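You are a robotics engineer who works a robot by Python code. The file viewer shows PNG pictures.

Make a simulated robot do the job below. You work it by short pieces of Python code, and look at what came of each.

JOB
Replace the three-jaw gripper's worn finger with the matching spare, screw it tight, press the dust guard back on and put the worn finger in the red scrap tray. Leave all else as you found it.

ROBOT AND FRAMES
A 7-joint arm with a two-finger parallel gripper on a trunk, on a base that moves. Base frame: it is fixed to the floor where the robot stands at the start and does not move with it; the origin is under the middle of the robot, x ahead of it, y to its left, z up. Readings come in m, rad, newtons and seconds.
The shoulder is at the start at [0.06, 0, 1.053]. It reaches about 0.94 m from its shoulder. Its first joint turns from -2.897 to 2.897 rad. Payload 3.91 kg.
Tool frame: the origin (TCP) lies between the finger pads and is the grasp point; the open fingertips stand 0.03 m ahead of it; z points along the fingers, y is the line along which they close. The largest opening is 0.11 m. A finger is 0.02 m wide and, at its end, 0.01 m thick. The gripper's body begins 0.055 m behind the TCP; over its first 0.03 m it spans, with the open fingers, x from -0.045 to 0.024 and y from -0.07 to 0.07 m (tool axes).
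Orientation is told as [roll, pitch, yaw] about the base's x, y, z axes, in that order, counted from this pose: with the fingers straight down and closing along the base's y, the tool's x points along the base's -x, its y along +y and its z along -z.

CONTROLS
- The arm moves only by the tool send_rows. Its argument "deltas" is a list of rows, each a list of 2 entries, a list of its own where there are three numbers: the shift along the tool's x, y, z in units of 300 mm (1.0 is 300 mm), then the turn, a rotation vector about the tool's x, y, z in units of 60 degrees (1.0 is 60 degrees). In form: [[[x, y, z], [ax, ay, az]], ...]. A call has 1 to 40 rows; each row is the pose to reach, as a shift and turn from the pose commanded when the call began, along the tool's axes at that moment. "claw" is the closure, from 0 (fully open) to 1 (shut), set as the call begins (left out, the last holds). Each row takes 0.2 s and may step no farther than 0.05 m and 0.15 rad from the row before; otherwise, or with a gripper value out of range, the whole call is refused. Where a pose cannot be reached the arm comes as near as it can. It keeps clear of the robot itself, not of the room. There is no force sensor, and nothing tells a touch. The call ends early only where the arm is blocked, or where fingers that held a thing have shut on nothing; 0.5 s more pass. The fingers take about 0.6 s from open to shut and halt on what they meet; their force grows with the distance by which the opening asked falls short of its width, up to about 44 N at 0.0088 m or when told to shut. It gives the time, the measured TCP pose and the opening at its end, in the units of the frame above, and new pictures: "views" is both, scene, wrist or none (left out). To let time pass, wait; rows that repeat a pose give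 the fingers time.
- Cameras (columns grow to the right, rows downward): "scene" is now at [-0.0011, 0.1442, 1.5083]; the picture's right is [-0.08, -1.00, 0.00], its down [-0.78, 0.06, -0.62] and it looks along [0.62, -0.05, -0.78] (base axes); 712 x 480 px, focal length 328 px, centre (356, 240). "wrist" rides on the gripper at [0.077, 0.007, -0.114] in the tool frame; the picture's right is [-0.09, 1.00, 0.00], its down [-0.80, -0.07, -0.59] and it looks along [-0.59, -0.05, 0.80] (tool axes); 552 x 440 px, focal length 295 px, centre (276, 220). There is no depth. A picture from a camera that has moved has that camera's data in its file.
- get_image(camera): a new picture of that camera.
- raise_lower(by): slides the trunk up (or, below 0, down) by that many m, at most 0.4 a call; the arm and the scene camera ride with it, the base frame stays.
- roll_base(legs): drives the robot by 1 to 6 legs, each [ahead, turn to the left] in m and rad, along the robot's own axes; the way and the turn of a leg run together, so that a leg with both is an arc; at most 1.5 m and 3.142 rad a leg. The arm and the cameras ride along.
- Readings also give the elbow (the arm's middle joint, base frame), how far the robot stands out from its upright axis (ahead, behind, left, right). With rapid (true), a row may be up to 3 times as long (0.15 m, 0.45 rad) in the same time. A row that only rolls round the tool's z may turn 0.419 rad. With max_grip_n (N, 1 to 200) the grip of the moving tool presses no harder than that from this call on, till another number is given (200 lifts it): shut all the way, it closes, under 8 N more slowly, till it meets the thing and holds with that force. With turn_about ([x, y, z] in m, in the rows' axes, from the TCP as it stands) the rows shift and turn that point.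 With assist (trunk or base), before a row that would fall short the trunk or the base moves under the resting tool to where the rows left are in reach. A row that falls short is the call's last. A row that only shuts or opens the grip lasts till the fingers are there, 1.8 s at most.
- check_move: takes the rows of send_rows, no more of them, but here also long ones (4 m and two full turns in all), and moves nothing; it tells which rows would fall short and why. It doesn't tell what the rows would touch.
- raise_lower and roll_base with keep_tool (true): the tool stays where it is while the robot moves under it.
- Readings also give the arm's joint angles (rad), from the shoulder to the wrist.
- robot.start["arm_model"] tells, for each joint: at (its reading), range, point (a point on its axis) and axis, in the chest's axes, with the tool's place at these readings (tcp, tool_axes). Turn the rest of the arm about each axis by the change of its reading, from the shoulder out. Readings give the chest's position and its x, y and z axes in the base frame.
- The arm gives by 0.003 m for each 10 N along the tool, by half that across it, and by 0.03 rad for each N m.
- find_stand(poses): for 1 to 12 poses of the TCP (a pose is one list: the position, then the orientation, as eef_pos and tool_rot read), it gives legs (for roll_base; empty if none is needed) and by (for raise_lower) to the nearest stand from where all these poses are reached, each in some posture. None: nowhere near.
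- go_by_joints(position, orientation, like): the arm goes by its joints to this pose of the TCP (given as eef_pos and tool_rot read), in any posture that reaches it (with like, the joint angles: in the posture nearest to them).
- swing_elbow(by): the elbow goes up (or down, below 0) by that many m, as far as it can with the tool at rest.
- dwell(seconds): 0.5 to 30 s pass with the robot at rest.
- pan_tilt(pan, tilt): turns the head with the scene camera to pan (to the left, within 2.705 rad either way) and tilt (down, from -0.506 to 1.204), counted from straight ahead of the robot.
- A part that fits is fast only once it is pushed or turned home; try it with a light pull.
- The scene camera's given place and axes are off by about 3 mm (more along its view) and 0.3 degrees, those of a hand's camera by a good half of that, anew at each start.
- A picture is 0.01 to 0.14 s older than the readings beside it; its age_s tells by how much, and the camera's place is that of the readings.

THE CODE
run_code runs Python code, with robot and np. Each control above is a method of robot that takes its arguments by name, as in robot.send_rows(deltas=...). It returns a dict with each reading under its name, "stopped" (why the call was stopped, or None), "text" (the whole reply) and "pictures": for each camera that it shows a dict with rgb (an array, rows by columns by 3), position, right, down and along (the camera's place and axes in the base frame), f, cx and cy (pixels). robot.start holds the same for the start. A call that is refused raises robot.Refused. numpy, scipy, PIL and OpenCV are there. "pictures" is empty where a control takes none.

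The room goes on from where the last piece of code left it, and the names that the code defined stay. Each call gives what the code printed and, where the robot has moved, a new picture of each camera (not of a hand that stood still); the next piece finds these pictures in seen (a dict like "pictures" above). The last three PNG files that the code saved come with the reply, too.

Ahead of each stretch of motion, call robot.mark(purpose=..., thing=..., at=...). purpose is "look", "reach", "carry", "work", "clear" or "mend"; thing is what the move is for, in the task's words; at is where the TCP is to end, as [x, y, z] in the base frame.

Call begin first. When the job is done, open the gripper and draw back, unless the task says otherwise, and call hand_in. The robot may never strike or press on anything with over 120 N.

Request:
begin()

```text
The code runs in /workdir/runs/start0.
time: 0.0
eef_pos: [0.2444, -0.3309, 1.2056]
tool_rot: [0.0, 0.001, -0.001]
gripper_width: 0.1102
joint angles: [-0.456, -0.185, -1.344, 1.77, -0.183, 1.415, -0.857]
elbow: [0.021, -0.0603, 1.4273]
trunk travel left (down, up): [-0.498, 0.112]
robot x, y, heading: [-0.0004, 0.0024, 0.0]
stands out: [0.3, 0.25, 0.258, 0.401]
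chest position: [0.0002, 0.0003, 1.0542]
chest axes: [[1.0, 0.0, 0.0], [0.0, 1.0, 0.0], [0.0, 0.0, 1.0]]
head pan, tilt: [-0.075, 0.899]
at 0 s; pictures: scene, wrist
```

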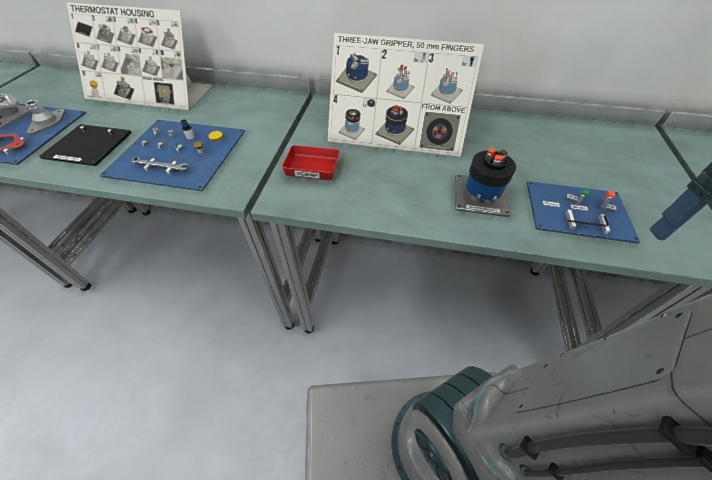

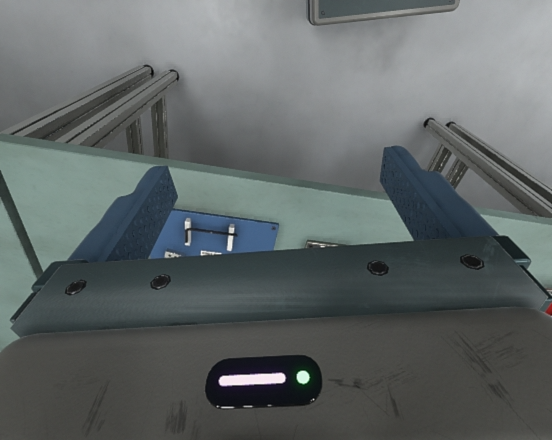

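```python
from PIL import Image
import cv2, json
print(robot.start.keys())
print(robot.start['text'])
print(robot.start['arm_model'])
p=robot.start['pictures']['scene']
print({k:v for k,v in p.items() if k!='rgb'})
def crop(p,box,s,name):
    im=Image.fromarray(p['rgb'] if isinstance(p,dict) else p).crop(box)
    im=im.resize((int(im.width*s),int(im.height*s)),Image.BICUBIC); im.save(name)
crop(p,(320,20,490,165),6,'a.png')
crop(p,(440,135,650,255),5,'b.png')
```

```text
dict_keys(['stopped', 'text', 'time', 'eef_pos', 'tool_rot', 'gripper_width', 'joint angles', 'elbow', 'trunk travel left (down, up)', 'robot x, y, heading', 'stands out', 'chest position', 'chest axes', 'head pan, tilt', 'pictures', 'arm_model'])
time: 0.0
eef_pos: [0.2444, -0.3309, 1.2056]
tool_rot: [0.0, 0.001, -0.001]
gripper_width: 0.1102
joint angles: [-0.456, -0.185, -1.344, 1.77, -0.183, 1.415, -0.857]
elbow: [0.021, -0.0603, 1.4273]
trunk travel left (down, up): [-0.498, 0.112]
robot x, y, heading: [-0.0004, 0.0024, 0.0]
stands out: [0.3, 0.25, 0.258, 0.401]
chest position: [0.0002, 0.0003, 1.0542]
chest axes: [[1.0, 0.0, 0.0], [0.0, 1.0, 0.0], [0.0, 0.0, 1.0]]
head pan, tilt: [-0.075, 0.899]
{'at': [-0.45518, -0.18553, -1.3446, 1.76994, -0.18291, 1.41633, -0.85731], 'range': [[-2.86234, 2.86234], [-1.46608, 2.05949], [-2.56563, 2.56563], [0.03491, 2.56563], [-2.86234, 2.86234], [-2.00713, 2.00713], [-3.00197, 3.00197]], 'point': [[0.06, 0.0, -0.1599], [0.06, 0.0, 0.0001], [0.0411, -0.0092, 0.1121], [0.0207, -0.0602, 0.3751], [0.0917, -0.1527, 0.3946], [0.2457, -0.3305, 0.358], [0.2456, -0.3305, 0.288]], 'axis': [[0.0, 0.0, -1.0], [-0.4396, 0.8982, 0.0], [-0.1656, -0.081, 0.9829], [0.7617, 0.6225, 0.1797], [0.6467, -0.747, -0.1539], [0.756, 0.6545, -0.0001], [0.0, -0.0001, -1.0]], 'slides': [False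, False, False, False, False, False, False], 'tcp': [0.2456, -0.3305, 0.153], 'tool_axes': [[-1.0, -0.0001, 0.0], [-0.0001, 1.0, -0.0001], [0.0, -0.0001, -1.0]]}
{'position': array([-1.1000e-03,  1.4420e-01,  1.5083e+00]), 'right': array([-0.0757, -0.9971,  0.    ]), 'down': array([-0.7801,  0.0593, -0.6228]), 'along': array([ 0.621 , -0.0471, -0.7824]), 'f': 327.5, 'cx': 356.0, 'cy': 240.0, 'age_s': 0.032}
at 0 s; pictures: a.png, b.png
```

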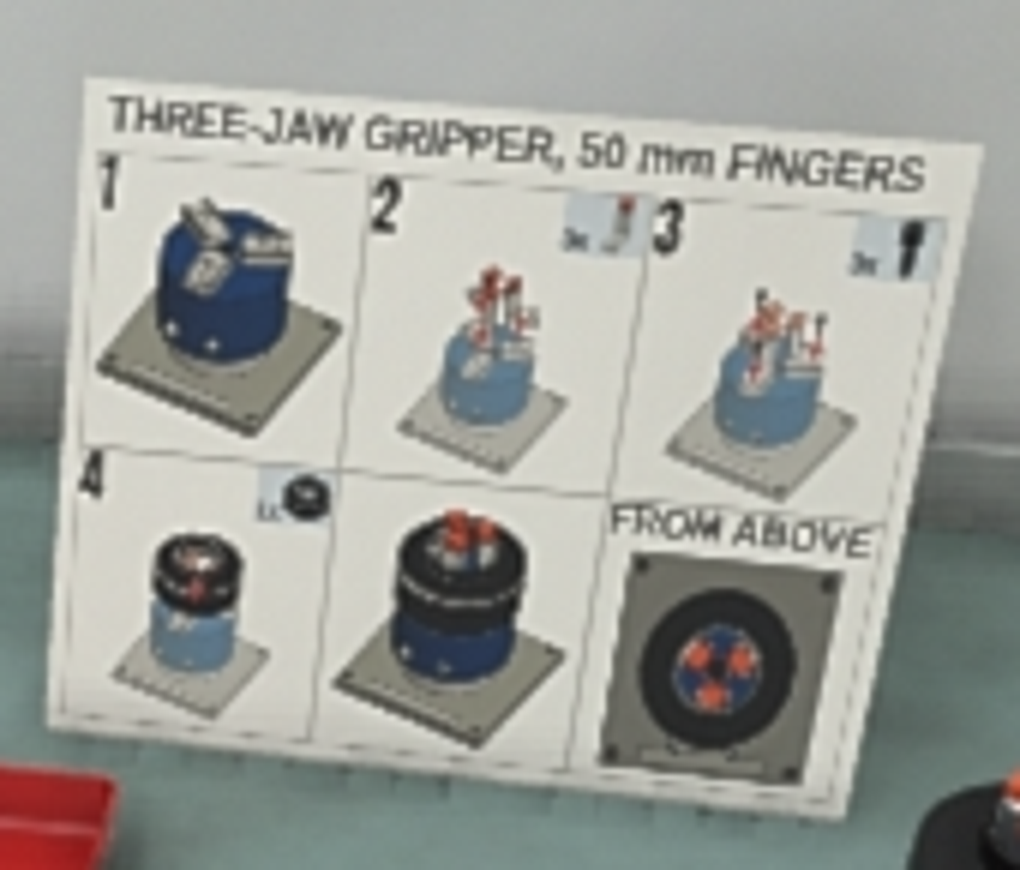

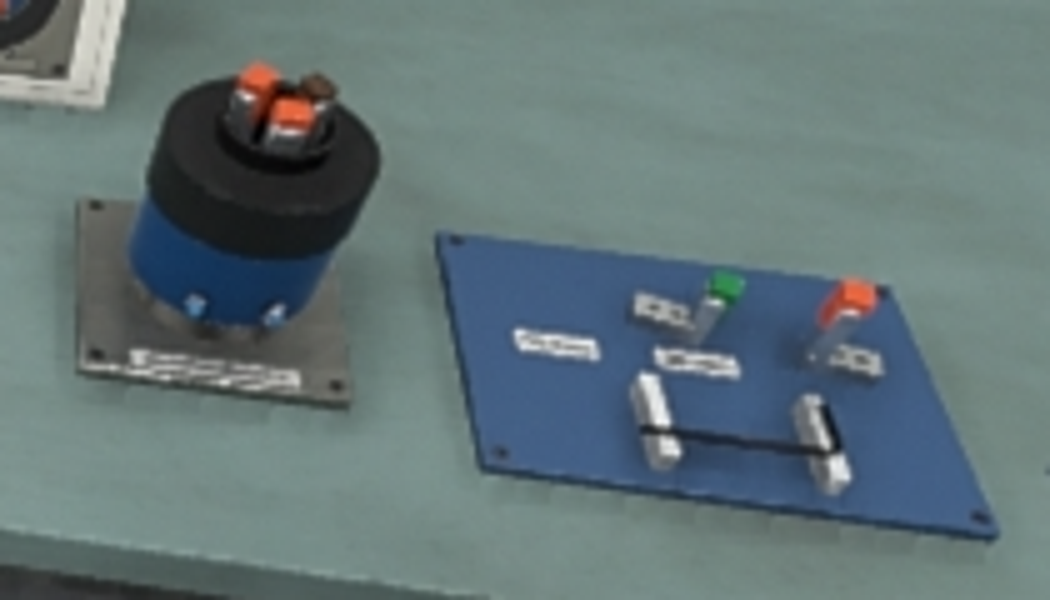

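```python
from scipy.spatial.transform import Rotation as Rot
def ray(p,u,v):
    d=np.array(p['along'])+np.array(p['right'])*(u-p['cx'])/p['f']+np.array(p['down'])*(v-p['cy'])/p['f']
    return np.array(p['position']),d/np.linalg.norm(d)
def onz(p,u,v,z):
    o,d=ray(p,u,v); return o+d*(z-o[2])/d[2]
def proj(p,X):
    d=np.asarray(X)-np.array(p['position']); z=d@np.array(p['along'])
    return np.stack([p['cx']+p['f']*(d@np.array(p['right']))/z,p['cy']+p['f']*(d@np.array(p['down']))/z],-1)
def tri(obs):
    A=np.zeros((3,3));b=np.zeros(3)
    for p,u,v in obs:
        o,d=ray(p,u,v);M=np.eye(3)-np.outer(d,d);A+=M;b+=M@o
    X=np.linalg.solve(A,b)
    return X,[np.round(proj(p,X)-[u,v],2) for p,u,v in obs]
np.set_printoptions(precision=4,suppress=True)
S0=robot.start['pictures']['scene'];W0=robot.start['pictures']['wrist']
print({k:v for k,v in W0.items() if k!='rgb'})
crop(W0,(150,195,370,275),5,'a.png')
print(tri([(S0,440+501/5,135+453/5),(W0,274.5,227)]))
for uv in [(308,331),(288,327),(87,289)]: print(onz(S0,*uv,0))
```

```text
{'position': array([ 0.1695, -0.3234,  1.3214]), 'right': array([0.0883, 0.9961, 0.    ]), 'down': array([ 0.8011, -0.071 ,  0.5943]), 'along': array([ 0.592 , -0.0525, -0.8042]), 'f': 295.4, 'cx': 276.0, 'cy': 220.0, 'age_s': 0.036}
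(array([ 0.5013, -0.3557,  0.8906]), [array([-0.06, -0.34]), array([-0.06, -0.45])])
[0.6546 0.3266 0.    ]
[0.6823 0.4238 0.    ]
[ 0.9747  1.4892 -0.    ]
at 0 s; pictures: a.png
```

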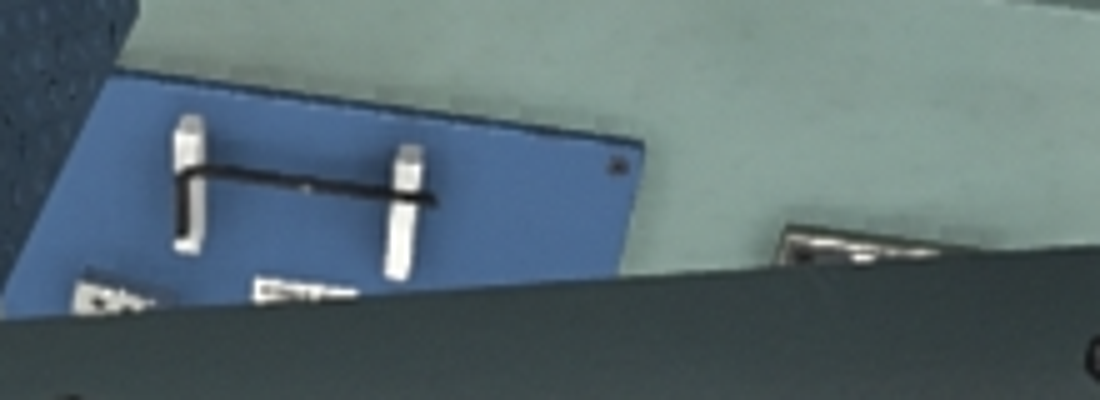

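```python
def B(u,v):return 440+u/5,135+v/5
for n,uv in dict(mat1=B(437,233),mat2=B(480,467),mat3=B(997,533),mat4=B(890,285),pl1=B(78,200),pl2=B(78,368),pl3=B(350,402),green=B(700,335),orange=B(820,358),lab=B(555,343)).items(): print(n,onz(S0,*uv,0.89))
for uv in [(252,212),(480,249),(700,276),(312,93),(655,125),(330,142),(461,156)]: print(uv,onz(S0,*uv,0.885))
for uv in [(283,167),(334,172),(340,149),(291,146)]: print(uv,onz(S0,*uv,0.915))
for z in (1.0,1.02,1.04):print(onz(S0,*B(285,95),z))
```

```text
mat1 [ 0.6625 -0.3895  0.89  ]
mat2 [ 0.4925 -0.3415  0.89  ]
mat3 [ 0.4332 -0.5719  0.89  ]
mat4 [ 0.6026 -0.6193  0.89  ]
pl1 [ 0.7054 -0.1957  0.89  ]
pl2 [ 0.5745 -0.1604  0.89  ]
pl3 [ 0.5402 -0.2932  0.89  ]
green [ 0.5733 -0.4966  0.89  ]
orange [ 0.5521 -0.5509  0.89  ]
lab [ 0.5734 -0.4171  0.89  ]
(252, 212) [0.6073 0.3703 0.885 ]
(480, 249) [ 0.444  -0.1856  0.885 ]
(700, 276) [ 0.3327 -0.6528  0.885 ]
(312, 93) [1.2153 0.2189 0.885 ]
(655, 125) [ 0.912  -0.9375  0.885 ]
(330, 142) [0.8987 0.1592 0.885 ]
(461, 156) [ 0.7965 -0.2382  0.885 ]
(283, 167) [0.7472 0.2935 0.915 ]
(334, 172) [0.7148 0.1511 0.915 ]
(340, 149) [0.8182 0.1297 0.915 ]
(291, 146) [0.8441 0.2757 0.915 ]
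[ 0.6504 -0.2599  1.    ]
[ 0.6248 -0.244   1.02  ]
[ 0.5992 -0.2281  1.04  ]
at 0 s; pictures: none, as the robot has not moved
```

```python
from scipy.optimize import least_squares
AM=robot.start['arm_model']
Q0=np.array(AM['at']);RNG=np.array(AM['range']);PT=np.array(AM['point']);AX=np.array(AM['axis']);AX/=np.linalg.norm(AX,axis=1)[:,None]
R0=np.diag([-1.,1,-1])
def rotm(a,t):
    K=np.array([[0,-a[2],a[1]],[a[2],0,-a[0]],[-a[1],a[0],0]]);return np.eye(3)+np.sin(t)*K+(1-np.cos(t))*K@K
def fk(q,full=False):
    R=np.eye(3);t=np.zeros(3);pts=[]
    for i in range(7):
        pts.append(R@PT[i]+t)
        Ri=rotm(AX[i],q[i]-Q0[i]); ti=PT[i]-Ri@PT[i]
        t=R@ti+t;R=R@Ri
    P=R@np.array(AM['tcp'])+t;RR=R@np.array(AM['tool_axes']).T
    return (P,RR,pts) if full else (P,RR)
def rpy2R(r):return Rot.from_euler('xyz',r).as_matrix()@R0
def R2rpy(R):return Rot.from_matrix(R@R0.T).as_euler('xyz')
def Rz(a):return rotm([0,0,1.],a)
def ik(P,R,chest,head,q0,w=0.02):
    Pc=Rz(-head)@(P-chest);Rc=Rz(-head)@R
    mid=RNG.mean(1);half=(RNG[:,1]-RNG[:,0])/2
    def f(q):
        p,r=fk(q);return np.r_[(p-Pc)*10,Rot.from_matrix(r@Rc.T).as_rotvec()*3,w*((q-mid)/half)**3,w*0.5*(q-q0)]
    s=least_squares(f,np.clip(q0,RNG[:,0]+1e-3,RNG[:,1]-1e-3),bounds=(RNG[:,0],RNG[:,1]))
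    return s.x,np.linalg.norm(s.fun[:6])
TH=-0.255
EA=np.array([np.cos(TH),np.sin(TH),0]);EL=np.array([-np.sin(TH),np.cos(TH),0]);EZ=np.array([0,0,1.])
def Rzx(z,x):
    z=np.array(z,float);z/=np.linalg.norm(z);x=np.array(x,float);x=x-z*(x@z);x/=np.linalg.norm(x);return np.stack([x,np.cross(z,x),z],1)
th=np.radians(60)
Rk=Rzx(EL*np.sin(th)-EZ*np.cos(th),EZ)
for a,l,hd,dz in [(0.15,0,TH,0),(0.15,0,TH,0.1),(0.15,-0.1,TH,0),(0.15,-0.1,TH,0.1)]:
    ch=EA*a+EL*l+EZ*(1.054+dz)
    print(a,l,dz)
    for q7 in (-2,2):
        q=Q0.copy();q[6]=q7
        print('  key',*ik(np.array([0.48,-0.5,0.925]),Rk,ch,hd,q))
    print('  tray',*ik(np.array([0.77,0.2,0.94]),rpy2R([0,0,0]),ch,hd,Q0))
# guard size
for z in (1.0,1.01):
    print([onz(S0,*B(*uv),z) for uv in [(160,130),(380,160),(280,208),(240,78)]])
```

```text
0.15 0 0
  key [ 0.8097  1.1022 -0.2953  1.1041  0.7287  1.9491  0.3916] 0.000430521176339829
  key [-1.7252 -1.3443 -2.0677  1.1041 -0.2011  1.7676  1.0648] 0.0004235488152290031
  tray [-1.0176  0.8861 -0.6088  1.2991  0.5167  1.1126  0.1011] 8.033396556181231e-05
0.15 0 0.1
  key [ 0.8138  1.2883 -0.301   1.0289  0.7572  1.8602  0.3316] 0.0004283582095986051
  key [-1.7877 -1.4661 -2.2091  1.029  -0.2208  1.6949  0.9271] 0.0005362251636146611
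  tray [-0.9891  1.0228 -0.5468  1.333   0.5797  0.9449  0.0607] 7.166486921140192e-05
0.15 -0.1 0
  key [ 0.5721  0.9453 -0.44    1.5155  0.8241  1.8016  0.2618] 0.000246095739723912
  key [-1.6501 -1.2524 -2.0339  1.5155 -0.1537  1.4723  1.1436] 0.00021494502741949454
  tray [-1.0071  1.0754 -0.5574  0.8733  0.504   1.3007  0.3178] 0.00021294426622395403
0.15 -0.1 0.1
  key [ 0.5931  1.1404 -0.4111  1.4559  0.872   1.7008  0.182 ] 0.00022624999361416993
  key [-1.7127 -1.3842 -2.1708  1.456  -0.2099  1.3903  1.0279] 0.0002635489439596894
  tray [-1.0038  1.1961 -0.5237  0.921   0.5387  1.1371  0.2944] 0.00017391234465358564
[array([ 0.628 , -0.1891,  1.    ]), array([ 0.5975, -0.2882,  1.    ]), array([ 0.567 , -0.2282,  1.    ]), array([ 0.6658, -0.2419,  1.    ])]
[array([ 0.6156, -0.1826,  1.01  ]), array([ 0.5857, -0.2797,  1.01  ]), array([ 0.5558, -0.2208,  1.01  ]), array([ 0.6527, -0.2343,  1.01  ])]
at 0 s; pictures: none, as the robot has not moved
```

```python
robot.mark(purpose="reach",thing="three-jaw gripper",at=[0.155,-0.545,1.206])
r=robot.roll_base(legs=[[0,-1.1],[0.185,0.55]])
print(r['text'])
S1=r['pictures']['scene']
print({k:v for k,v in S1.items() if k!='rgb'})
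```

```text
time: 5.0
eef_pos: [0.1572, -0.5451, 1.2056]
tool_rot: [0.0, -0.001, -0.555]
gripper_width: 0.1102
joint angles: [-0.457, -0.183, -1.349, 1.77, -0.182, 1.415, -0.86]
elbow: [0.1109, -0.1984, 1.4305]
trunk travel left (down, up): [-0.498, 0.112]
robot x, y, heading: [0.1248, -0.1351, -0.556]
stands out: [0.301, 0.251, 0.258, 0.401]
chest position: [0.1229, -0.1355, 1.053]
chest axes: [[0.8485, -0.5291, -0.0002], [0.5291, 0.8485, 0.0], [0.0002, -0.0001, 1.0]]
head pan, tilt: [-0.075, 0.899]
{'position': array([ 0.1991, -0.0125,  1.5082]), 'right': array([-0.5919, -0.806 ,  0.    ]), 'down': array([-0.6307,  0.4631, -0.6227]), 'along': array([ 0.5019, -0.3686, -0.7825]), 'f': 327.5, 'cx': 356.0, 'cy': 240.0, 'age_s': 0.024}
at 5 s; pictures: scene, wrist
```

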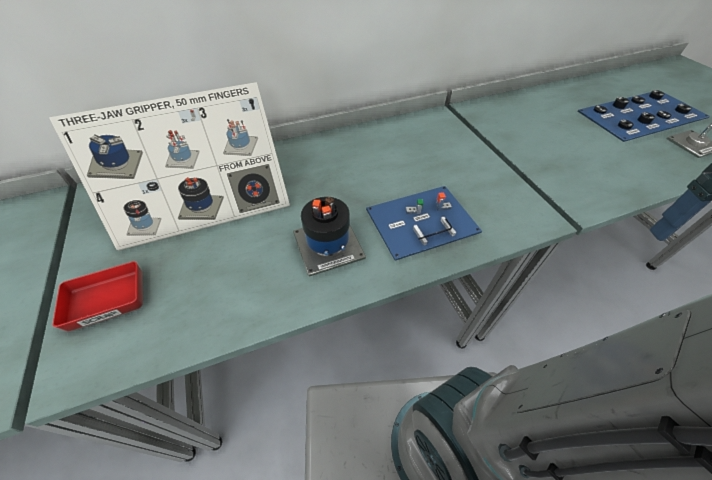

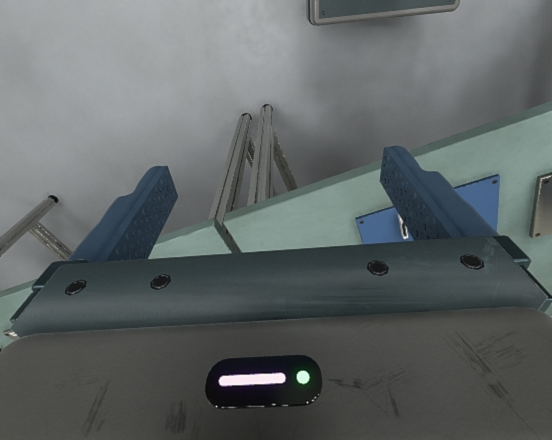

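```python
def grab(cam,n=4):
    ps=[robot.get_image(camera=cam)['pictures'][cam] for i in range(n)]
    p=dict(ps[-1]);p['rgb']=np.mean([q['rgb'] for q in ps],0).round().astype(np.uint8);return p
S1=grab('scene',4);W1=seen['wrist']
def crop(p,box,s,name,gamma=1.0,pts=None,lines=None):
    a=p['rgb'] if isinstance(p,dict) else p
    a=(255*(a/255.)**gamma).astype(np.uint8)
    im=Image.fromarray(a).crop(box)
    im=np.array(im.resize((int(im.width*s),int(im.height*s)),Image.LANCZOS))
    T=lambda q:(int(round(((q[0]-box[0])*s-0.5)*16)),int(round(((q[1]-box[1])*s-0.5)*16)))
    if pts is not None:
        for q in pts: cv2.circle(im,T(q),24,(255,255,0),-1,cv2.LINE_AA,4)
    if lines is not None:
        for L in lines:
            for a_,b_ in zip(L[:-1],L[1:]): cv2.line(im,T(a_),T(b_),(255,0,255),1,cv2.LINE_AA,4)
    Image.fromarray(im).save(name)
crop(S1,(45,75,295,255),5,'a.png')
crop(S1,(285,185,375,280),11,'b.png',0.7)
crop(S1,(360,180,490,265),9,'c.png')
```

```text
at 5 s; pictures: a.png, b.png, c.png
```

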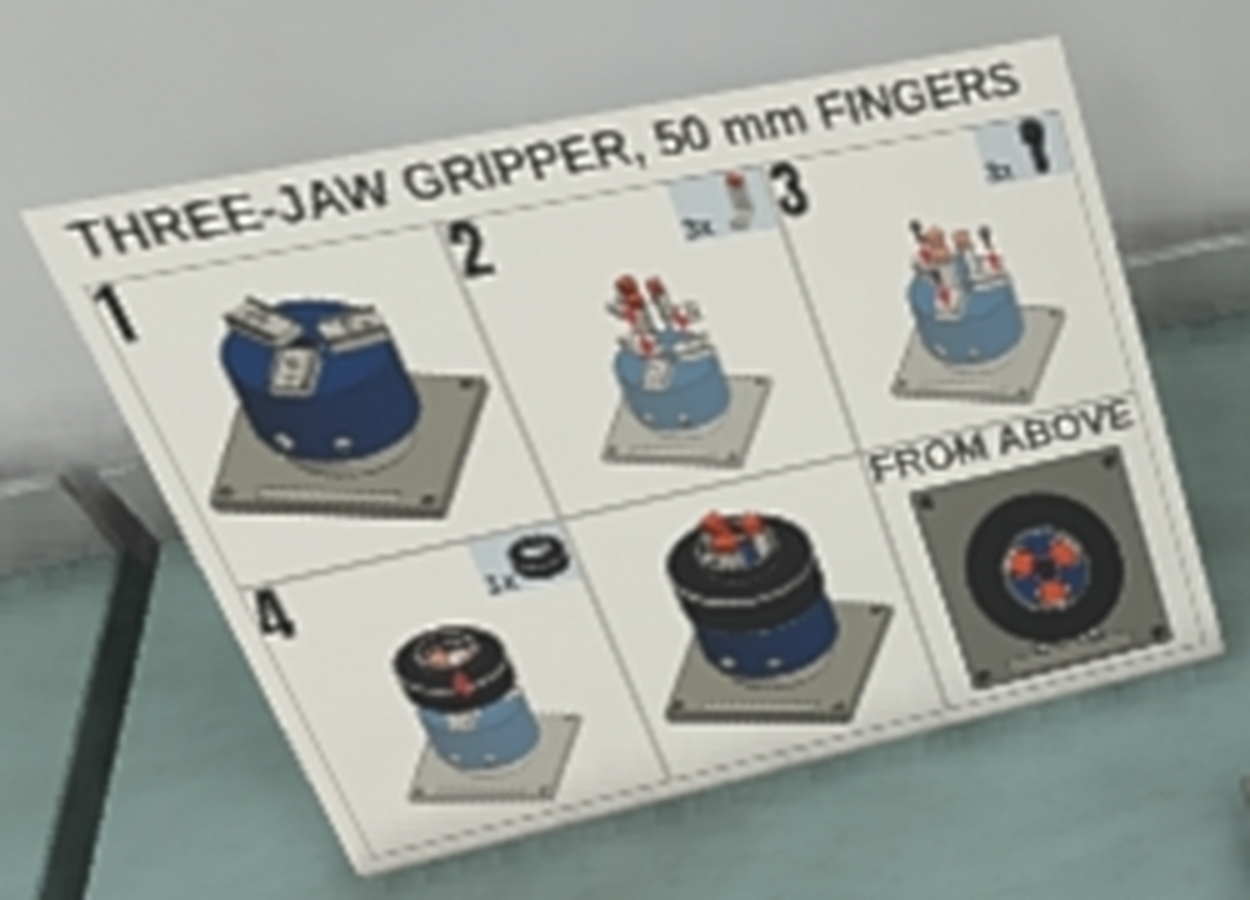

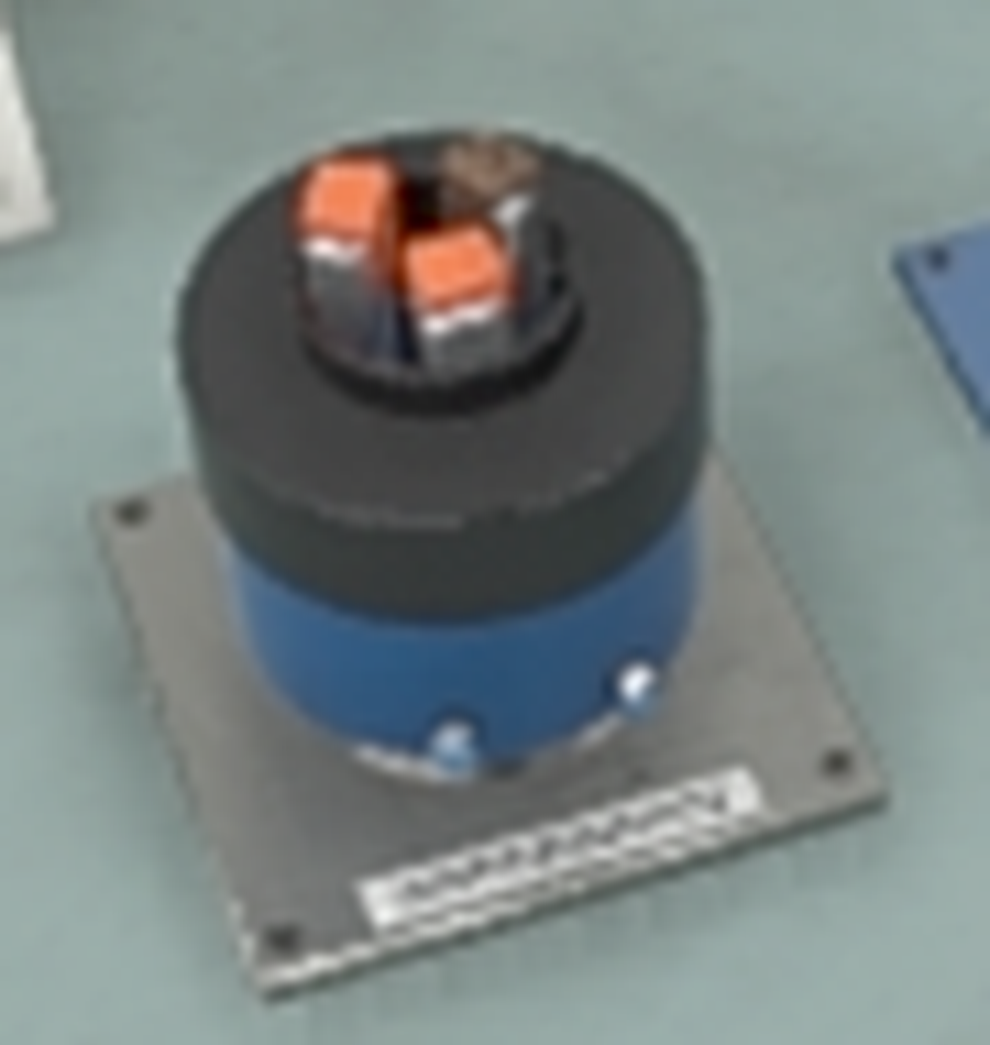

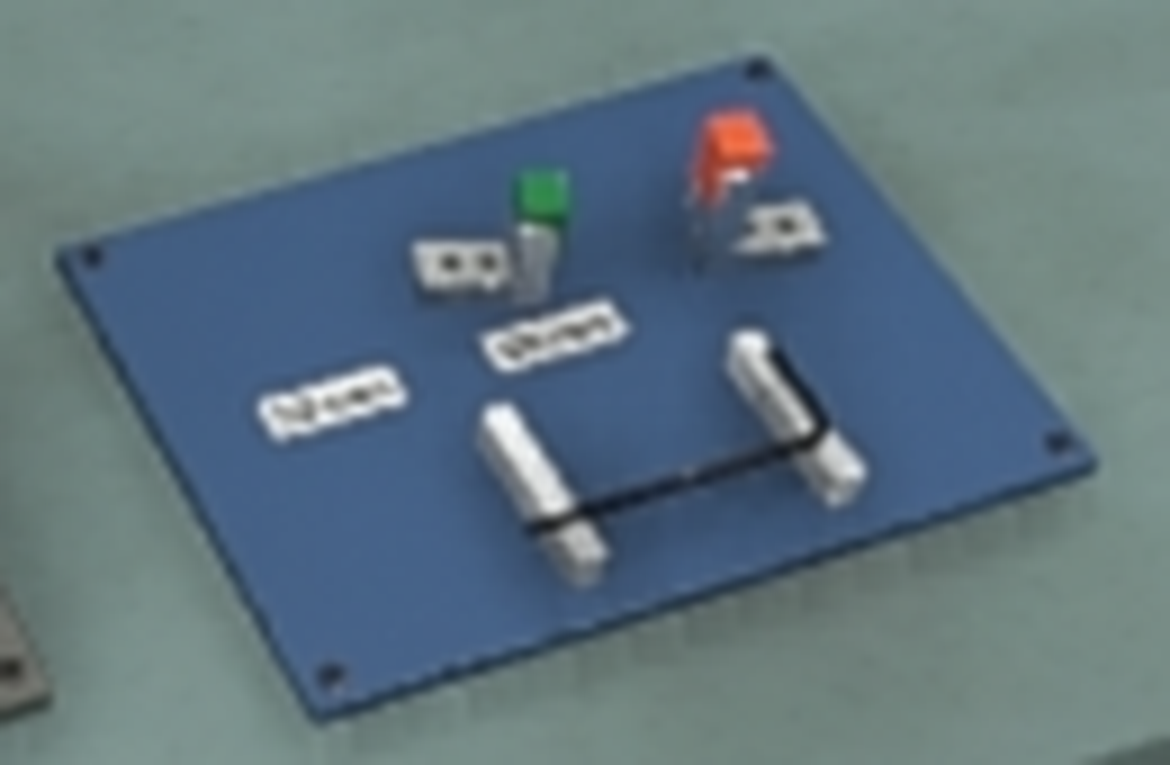

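```python
def Cb(u,v):return 285+u/11,185+v/11
def Cc(u,v):return 360+u/9,180+v/9
for n,a,b in [('plFL',B(96,354),Cb(284,940)),('plFR',B(337,386),Cb(836,763)),('plBL',B(96,205),Cb(130,511)),
 ('mBL',B(457,241),Cc(92,256)),('mFL',B(501,453),Cc(331,675)),('mFR',B(981,517),Cc(1058,442)),
 ('tipF',B(293,110),Cb(455,258)),('tipL',B(259,76),Cb(350,188)),('worn',B(317,86),Cb(490,165)),('green',B(727,282),Cc(543,188)),('orange',B(856,292),Cc(737,134)),
 ('keytip',B(640,429),Cc(528,529)),('bend',B(838,451),Cc(824,432)),('short',B(826,403),Cc(772,350))]:
    print(n,*tri([(S0,*a),(S1,*b)]))
def circ(c,r,n=60):
    t=np.linspace(0,2*np.pi,n);return np.array(c)+r*np.stack([np.cos(t),np.sin(t),0*t],1)
def fitcirc(obs,x0):
    def f(x):return [np.linalg.norm(onz(p,u,v,x[2])[:2]-x[:2])-x[3] for p,u,v in obs]
    s=least_squares(f,x0);return s.x,s.fun
obs=[(S1,*Cb(*q)) for q in [(178,330),(708,320),(400,522),(570,488),(260,470),(600,172),(255,192),(420,130)]]+[(S0,*B(*q)) for q in [(160,130),(380,155),(280,212),(190,88),(355,110),(200,190),(350,200)]]
print(fitcirc(obs,[0.62,-0.24,1,0.05]))
```

```text
plFL [ 0.583  -0.1706  0.892 ] [array([-0.47, -0.26]), array([0.61, 0.08])]
plFR [ 0.5532 -0.2894  0.8897] [array([-0.75, -0.31]), array([0.83, 0.04])]
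plBL [ 0.7015 -0.2032  0.8906] [array([-0.59, -0.38]), array([0.8 , 0.17])]
mBL [ 0.6601 -0.3997  0.8864] [array([-0.69, -0.24]), array([0.71, 0.02])]
mFL [ 0.5041 -0.3569  0.8868] [array([-0.72, -0.22]), array([ 0.71, -0.02])]
mFR [ 0.4453 -0.5708  0.8877] [array([-0.95, -0.11]), array([ 0.71, -0.15])]
tipF [ 0.6152 -0.2436  1.0192] [array([-0.48, -0.24]), array([0.6 , 0.09])]
tipL [ 0.6448 -0.2382  1.0172] [array([-0.3 , -0.15]), array([0.38, 0.07])]
worn [ 0.6329 -0.2625  1.0186] [array([-0.29, -0.13]), array([0.35, 0.05])]
green [ 0.5799 -0.4952  0.9224] [array([-0.52, -0.09]), array([ 0.44, -0.05])]
orange [ 0.5558 -0.5435  0.9344] [array([-0.42, -0.05]), array([ 0.33, -0.05])]
keytip [ 0.5036 -0.4228  0.8996] [array([-0.54, -0.13]), array([ 0.48, -0.04])]
bend [ 0.4787 -0.5078  0.9039] [array([-0.8 , -0.12]), array([ 0.65, -0.1 ])]
short [ 0.5054 -0.5138  0.9091] [array([-0.74, -0.11]), array([ 0.6, -0.1])]
(array([ 0.63  , -0.2476,  0.9881,  0.053 ]), array([-0.    , -0.0017, -0.    , -0.0018, -0.001 , -0.0035,  0.0008,
        0.0003, -0.0008,  0.0012,  0.0009, -0.0014,  0.004 ,  0.0033,
       -0.0001]))
at 5 s; pictures: none, as the robot has not moved
```

```python
import pickle,time
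from scipy.spatial.transform import Slerp
ST={'P':np.array(r['eef_pos']),'R':rpy2R(r['tool_rot']),'r':r}
LOG=[];PICS={'S0':S0,'S1':S1,'W0':W0,'W1':W1}
def Ry(yaw):return rpy2R([0,0,yaw])
def todelta(poses):
    return [[list(map(float,ST['R'].T@(P-ST['P'])/0.3)),list(map(float,Rot.from_matrix(ST['R'].T@R).as_rotvec()/(np.pi/3)))] for P,R in poses]
def claw(w):return float(np.clip(1-w/0.11,0,1))
def send(poses,w=None,verbose=True,**kw):
    for i in range(0,len(poses),40):
        ch=poses[i:i+40];a=dict(kw)
        if w is not None and i==0:a['claw']=claw(w)
        r=robot.send_rows(deltas=todelta(ch),**a)
        ST['P'],ST['R']=np.array(ch[-1][0]),ch[-1][1];ST['r']=r
        LOG.append((ST['P'],ST['R'],{k:v for k,v in r.items() if k!='pictures'}))
        if r['stopped'] or 'short' in r['text']:
            print('STOP',r['text']);ST['bad']=True;raise RuntimeError('stopped')
    if verbose:rep()
    return r
def meas(r=None):
    r=r or ST['r'];return np.array(r['eef_pos']),rpy2R(r['tool_rot'])
def rep():
    r=ST['r'];P,R=meas()
    print('t',r['time'],'P',P,'rot',r['tool_rot'],'w',r['gripper_width'],'err mm',np.round((P-ST['P'])*1e3,1),'mrad',np.round(Rot.from_matrix(R@ST['R'].T).as_rotvec()*1e3),'q',r['joint angles'])
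def path(wps,v=0.04,wv=0.12,blend=0.0,start=None,ease=True):
    P=[(start or (ST['P'],ST['R']))[0]]+[np.array(w[0],float) for w in wps];R=[(start or (ST['P'],ST['R']))[1]]+[w[1] for w in wps]
    d=[max(np.linalg.norm(P[i+1]-P[i])/v,Rot.from_matrix(R[i].T@R[i+1]).magnitude()/wv,1e-6) for i in range(len(wps))]
    s=np.r_[0,np.cumsum(d)]
    n=int(np.ceil(s[-1]+(1.8 if ease else 0)))
    prof=np.minimum(1,np.minimum(np.arange(1,n+1),np.arange(n,0,-1))/2.7) if ease else np.ones(n)
    u=np.clip(np.cumsum(prof)/prof.sum()*s[-1],0,s[-1])
    sl=Slerp(s,Rot.from_matrix(R));P=np.array(P)
    f=lambda x:np.array([np.interp(x,s,P[:,k]) for k in range(3)])
    out=[]
    for x in u:
        b=min(blend,x,s[-1]-x)
        out.append((np.mean([f(x+e) for e in np.linspace(-b,b,7)],0),sl(x).as_matrix()))
    return out
def go(wps,w=None,v=0.04,wv=0.12,blend=0.0,**kw):return send(path(wps,v,wv,blend),w,**kw)
def shot(name,cam='wrist',n=3):
    rs=[robot.get_image(camera=cam) for i in range(n)]
    p=dict(rs[-1]['pictures'][cam]);p['rgb']=np.mean([q['pictures'][cam]['rgb'] for q in rs],0).round().astype(np.uint8)
    rr=rs[-1] if 'eef_pos' in rs[-1] else ST['r']
    p['P'],p['R']=meas(rr);p['cP'],p['cR']=ST['P'].copy(),ST['R'].copy();p['w']=rr['gripper_width']
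    PICS[name]=p;return p
robot.mark(purpose="reach",thing="dust guard",at=[0.63,-0.248,0.985])
go([([0.53,-0.44,1.06],Ry(TH))])
W2=shot('W2')
crop(W2,(100,0,552,260),3,'a.png')
```

```text
t 8.0 P [ 0.5301 -0.4418  1.0598] rot [0.002, -0.002, -0.261] w 0.1102 err mm [ 0.1 -1.8 -0.2] mrad [ 1. -2. -6.] q [-0.6, 0.346, -0.855, 1.866, 0.3, 1.065, -0.67]
at 8 s; pictures: scene, wrist, a.png
```

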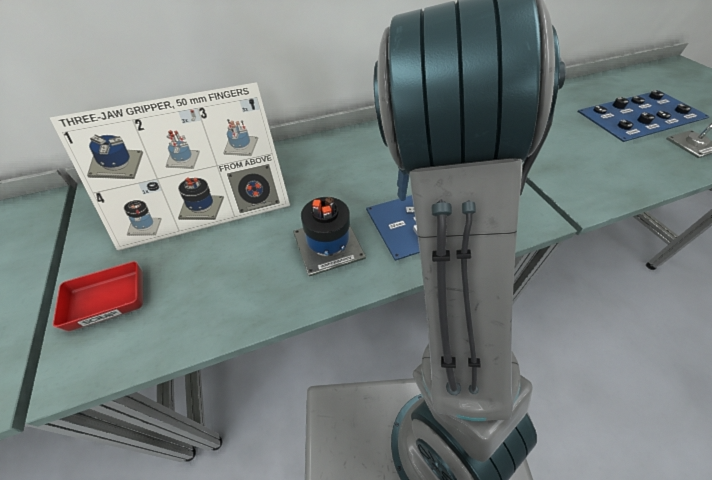

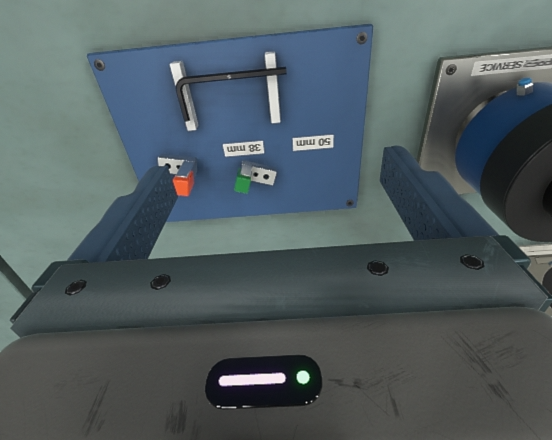

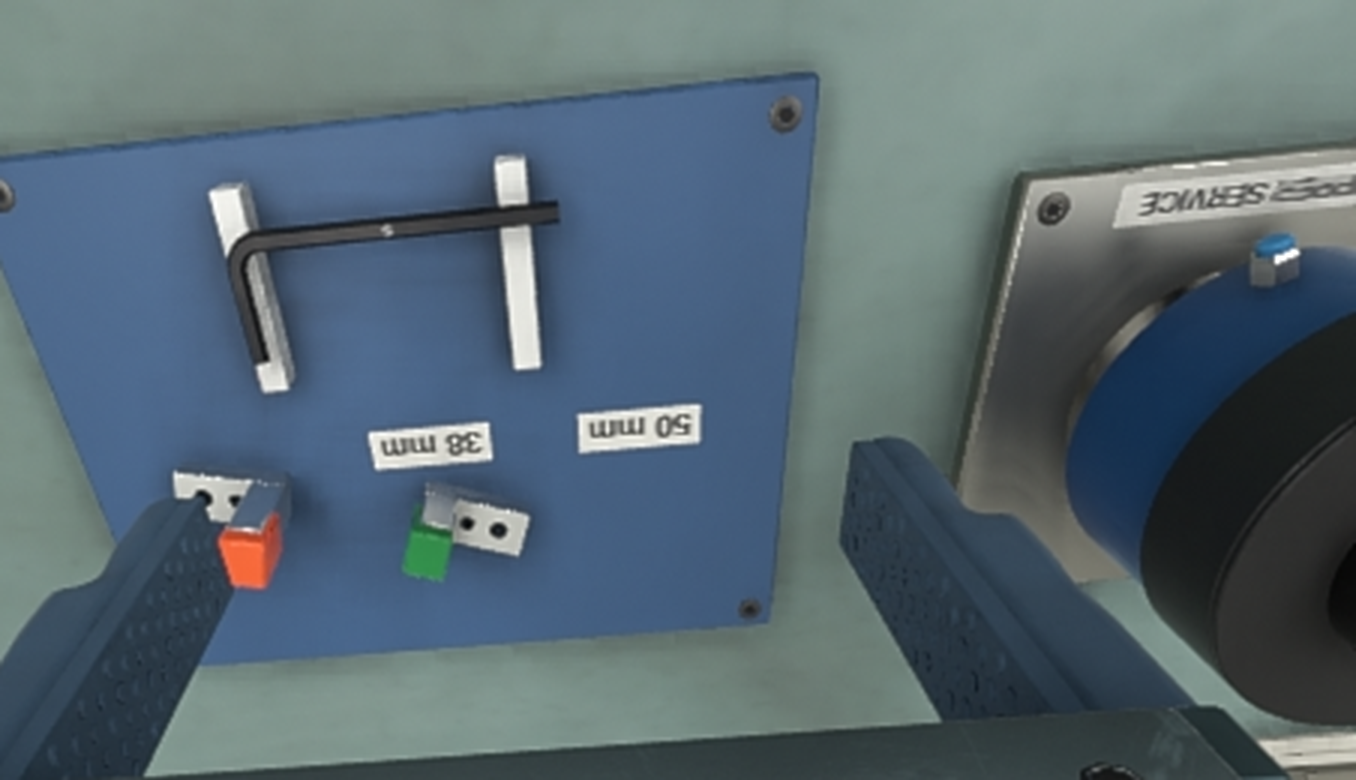

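```python
crop(W2,(160,40,300,140),9,'b.png',0.7)
go([([0.63,-0.248,1.07],Ry(TH))])
W3=shot('W3')
crop(W3,(150,0,410,260),4,'a.png',0.6)
```

```text
t 10.0 P [ 0.632  -0.2504  1.0697] rot [0.0, 0.0, -0.252] w 0.1102 err mm [ 2.  -2.4 -0.3] mrad [-0. -0.  3.] q [-1.011, 0.358, -0.787, 1.794, 0.279, 1.107, -0.175]
at 10 s; pictures: scene, wrist, b.png, a.png
```

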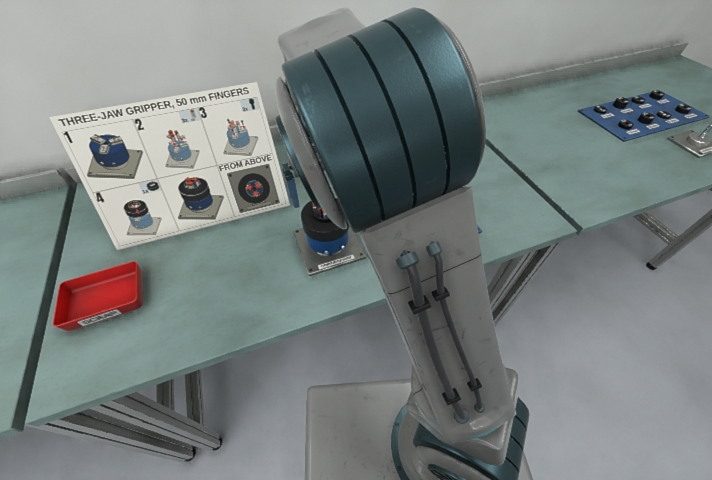

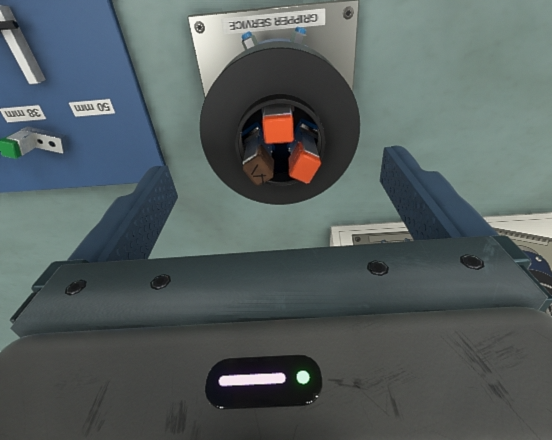

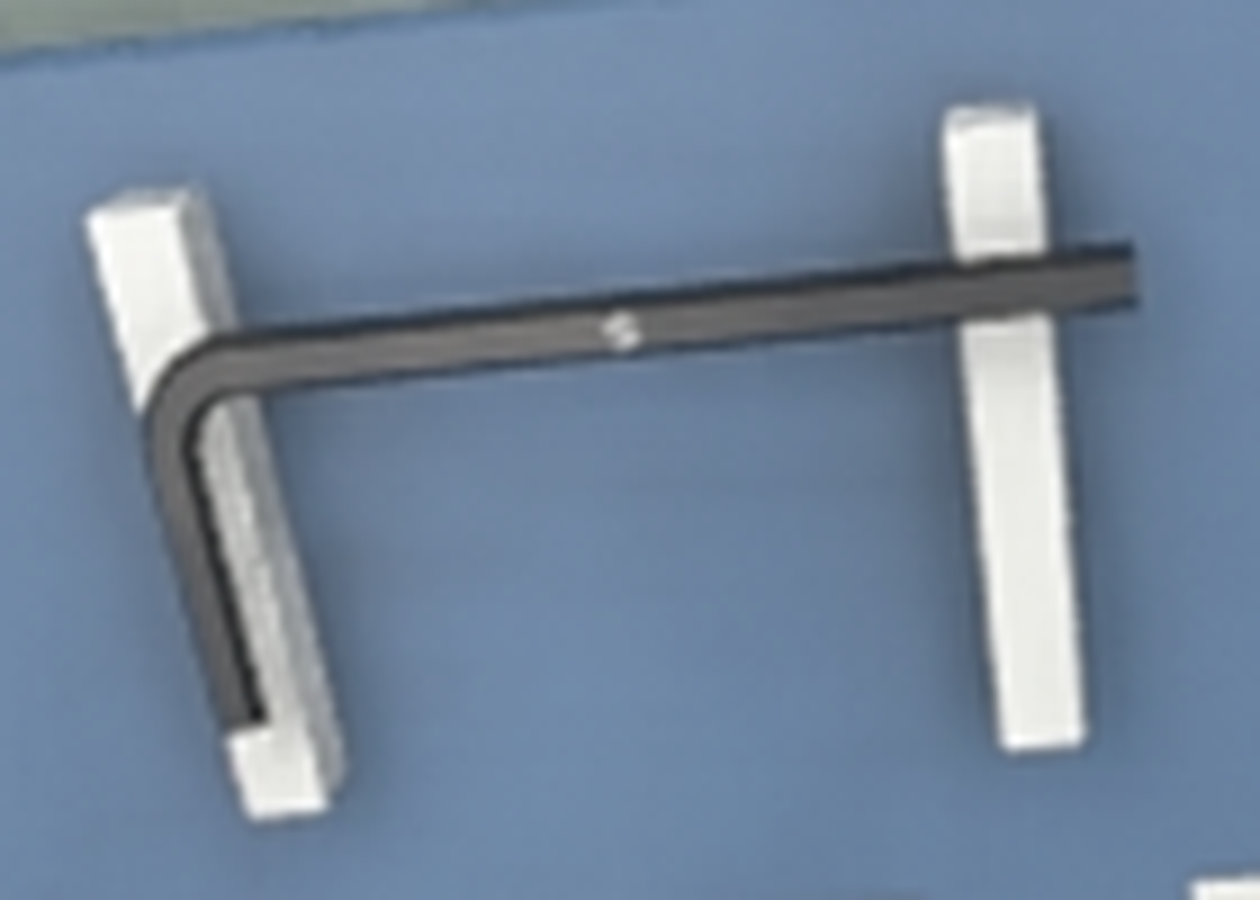

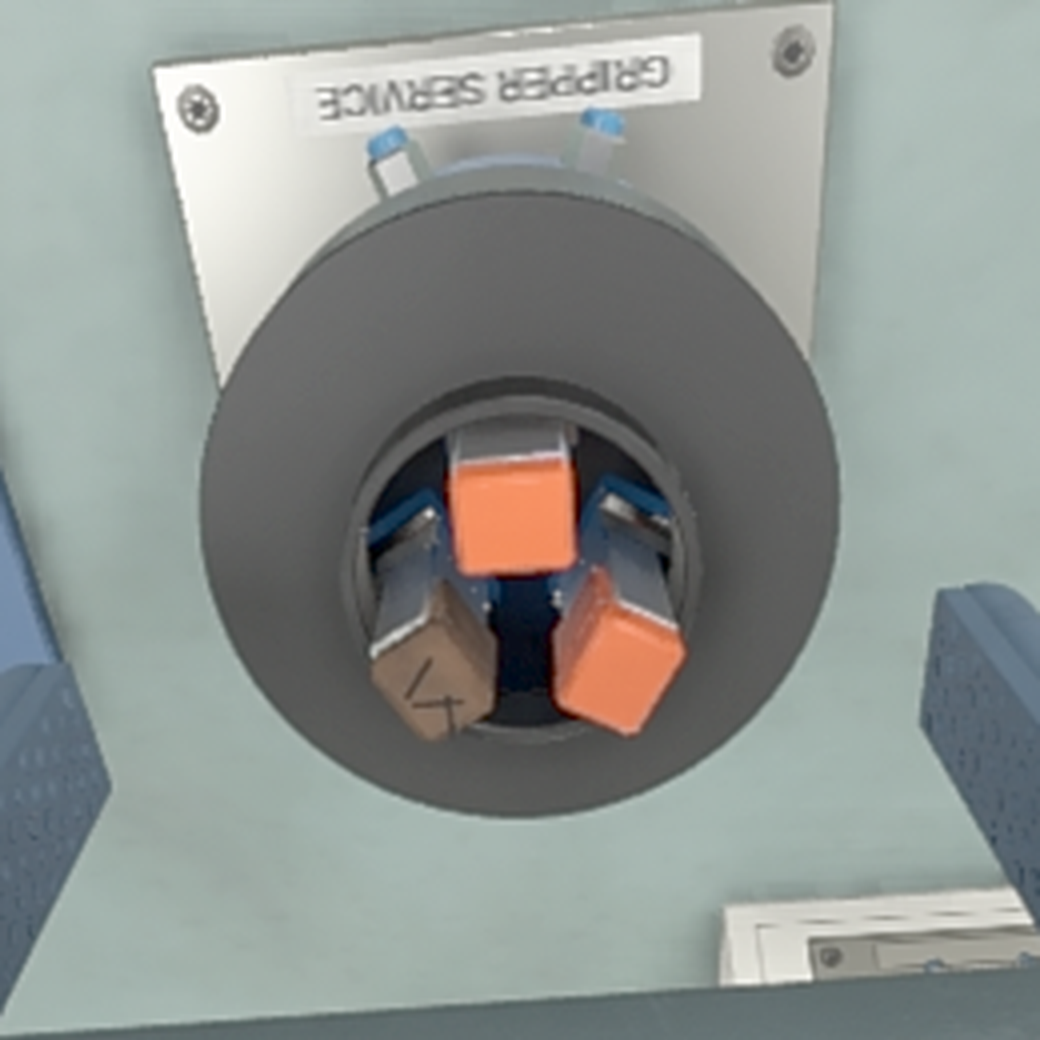

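```python
def C3(u,v):return 150+u/4,v/4
def C2(u,v):return 100+u/3,v/3
obs=[(W3,*C3(*q)) for q in [(200,500),(840,500),(520,818),(520,191),(300,272),(740,272),(292,722),(745,724)]]+[(W2,*C2(*q)) for q in [(1213,615),(1240,525),(1310,445),(1245,700)]]
print(fitcirc(obs,[0.62,-0.24,1,0.05]))
print(tri([(W3,*C3(198,108)),(W2,*C2(1053,208))]))
print(tri([(W3,*C3(198,108)),(W2,*C2(1053,208)),(S1,*Cb(836,763)),(S0,*B(337,386))]))
for q in [(515,520),(625,675),(430,680)]:print(onz(W3,*C3(*q),1.018))
for n in ('W2','W3'):
    p=PICS[n];print(p['R'].T@(p['position']-p['P']),p['R'].T@p['right'],p['R'].T@p['along'])
print(robot.get_image(camera='wrist').keys())
# fingertips in tool frame
p=W3
for uv in [(165,166),(177.5,196),(384.5,147.5),(380,180)]:
    o,d=ray(p,*uv);o=p['R'].T@(o-p['P']);d=p['R'].T@d;print(o+d*(0.03-o[2])/d[2])
```

```text
(array([ 0.6306, -0.2456,  0.9914,  0.0531]), array([ 0.0002, -0.0001,  0.0011, -0.0008,  0.0001, -0.0003,  0.0002,
        0.0004, -0.002 ,  0.0008,  0.0014, -0.001 ]))
(array([ 0.5547, -0.2889,  0.8928]), [array([ 0.03, -0.66]), array([-0.27,  0.6 ])])
(array([ 0.5541, -0.2891,  0.8901]), [array([ 0.09, -1.61]), array([-1.98, -0.63]), array([ 0.49, -0.27]), array([-0.93, -0.68])])
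[ 0.6167 -0.2418  1.018 ]
[ 0.6455 -0.2337  1.018 ]
[ 0.6362 -0.2626  1.018 ]
[ 0.0764  0.0079 -0.1138] [-0.0886  0.996  -0.0007] [-0.5919 -0.0521  0.8043]
[ 0.0757  0.0086 -0.1147] [-0.0893  0.996   0.0022] [-0.5915 -0.0547  0.8045]
dict_keys(['stopped', 'text', 'taken', 'pictures'])
[ 0.0105 -0.0574  0.03  ]
[-0.0086 -0.0561  0.03  ]
[0.0107 0.0586 0.03  ]
[-0.0083  0.0585  0.03  ]
at 10 s; pictures: none, as the robot has not moved
```

```python
def camR(p):
    M=np.stack([p['right'],p['down'],p['along']],1);u,_,vt=np.linalg.svd(M);return u@vt
RTC=R0.T@camR(W0);TTC=np.array([0.0765,0.0072,-0.1143])
def tcp_of(p):
    R=camR(p)@RTC.T;return np.array(p['position'])-R@TTC,R
for n in ('W0','W1','W2','W3'):
    p=PICS[n];P,R=tcp_of(p);print(n,P,R2rpy(R),p.get('P'),p.get('cP'))
print(robot.get_image(camera='wrist')['text'])
print(robot.check_move(deltas=[[[0,0,0.3],[0,0,0]]]))
```

```text
W0 [ 0.246  -0.3306  1.2071] [0. 0. 0.] None None
W1 [ 0.1582 -0.5459  1.2056] [-0.0006  0.0016 -0.5576] None None
W2 [ 0.5304 -0.4411  1.0593] [ 0.0027 -0.002  -0.2613] [ 0.5301 -0.4418  1.0598] [ 0.53 -0.44  1.06]
W3 [ 0.6329 -0.2495  1.0701] [-0.0021  0.0006 -0.253 ] [ 0.632  -0.2504  1.0697] [ 0.63  -0.248  1.07 ]
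taken
{'stopped': None, 'text': 'every row is in reach', 'every row is in reach': '', 'pictures': {}}
at 10 s; pictures: scene, wrist
```

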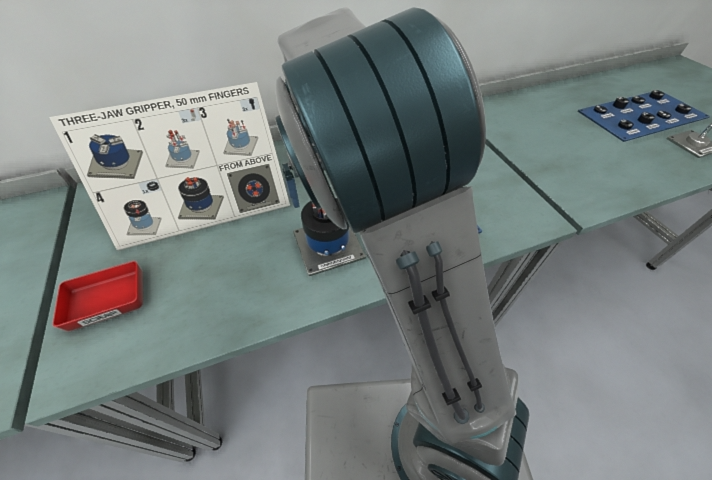

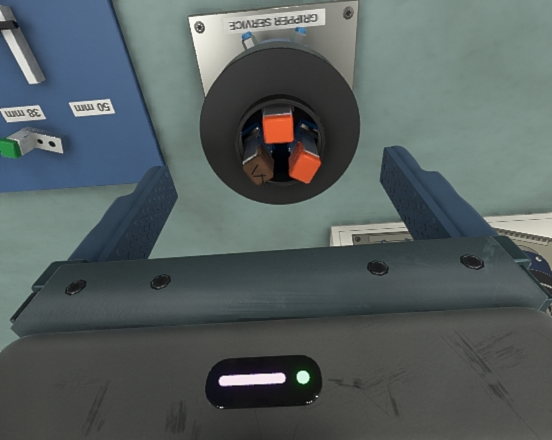

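```python
def shot(name=None,cam='wrist',n=3):
    rs=[robot.get_image(camera=cam) for i in range(n)]
    p=dict(rs[-1]['pictures'][cam]);p['rgb']=np.mean([q['pictures'][cam]['rgb'] for q in rs],0).round().astype(np.uint8)
    p['mP'],p['mR']=meas();p['cP'],p['cR']=ST['P'].copy(),ST['R'].copy();p['w']=ST['r']['gripper_width'];p['q']=np.array(ST['r']['joint angles'])
    if cam=='wrist':
        p['P'],p['R']=tcp_of(p)
        print(name,'true',p['P'],R2rpy(p['R']),'err mm',np.round((p['P']-p['cP'])*1e3,1),'mrad',np.round(Rot.from_matrix(p['R']@p['cR'].T).as_rotvec()*1e3,1))
    if name:PICS[name]=p
    return p
for n in ('W2','W3'):
    p=PICS[n];p['mP'],p['mR']=p['P'],p['R'];p['P'],p['R']=tcp_of(p)
go([([0.629,-0.2445,1.033],Ry(TH))])
W4=shot('W4')
crop(W4,(140,20,420,260),4,'a.png',0.6)
```

```text
t 10.9 P [ 0.6297 -0.247   1.0331] rot [0.002, 0.0, -0.252] w 0.1102 err mm [ 0.7 -2.5  0.1] mrad [ 2. -1.  3.] q [-0.99, 0.394, -0.754, 1.862, 0.316, 1.009, -0.201]
W4 true [ 0.6305 -0.2467  1.0321] [-0.0001 -0.0007 -0.2533] err mm [ 1.5 -2.2 -0.9] mrad [-0.3 -0.6  1.7]
at 11 s; pictures: scene, wrist, a.png
```

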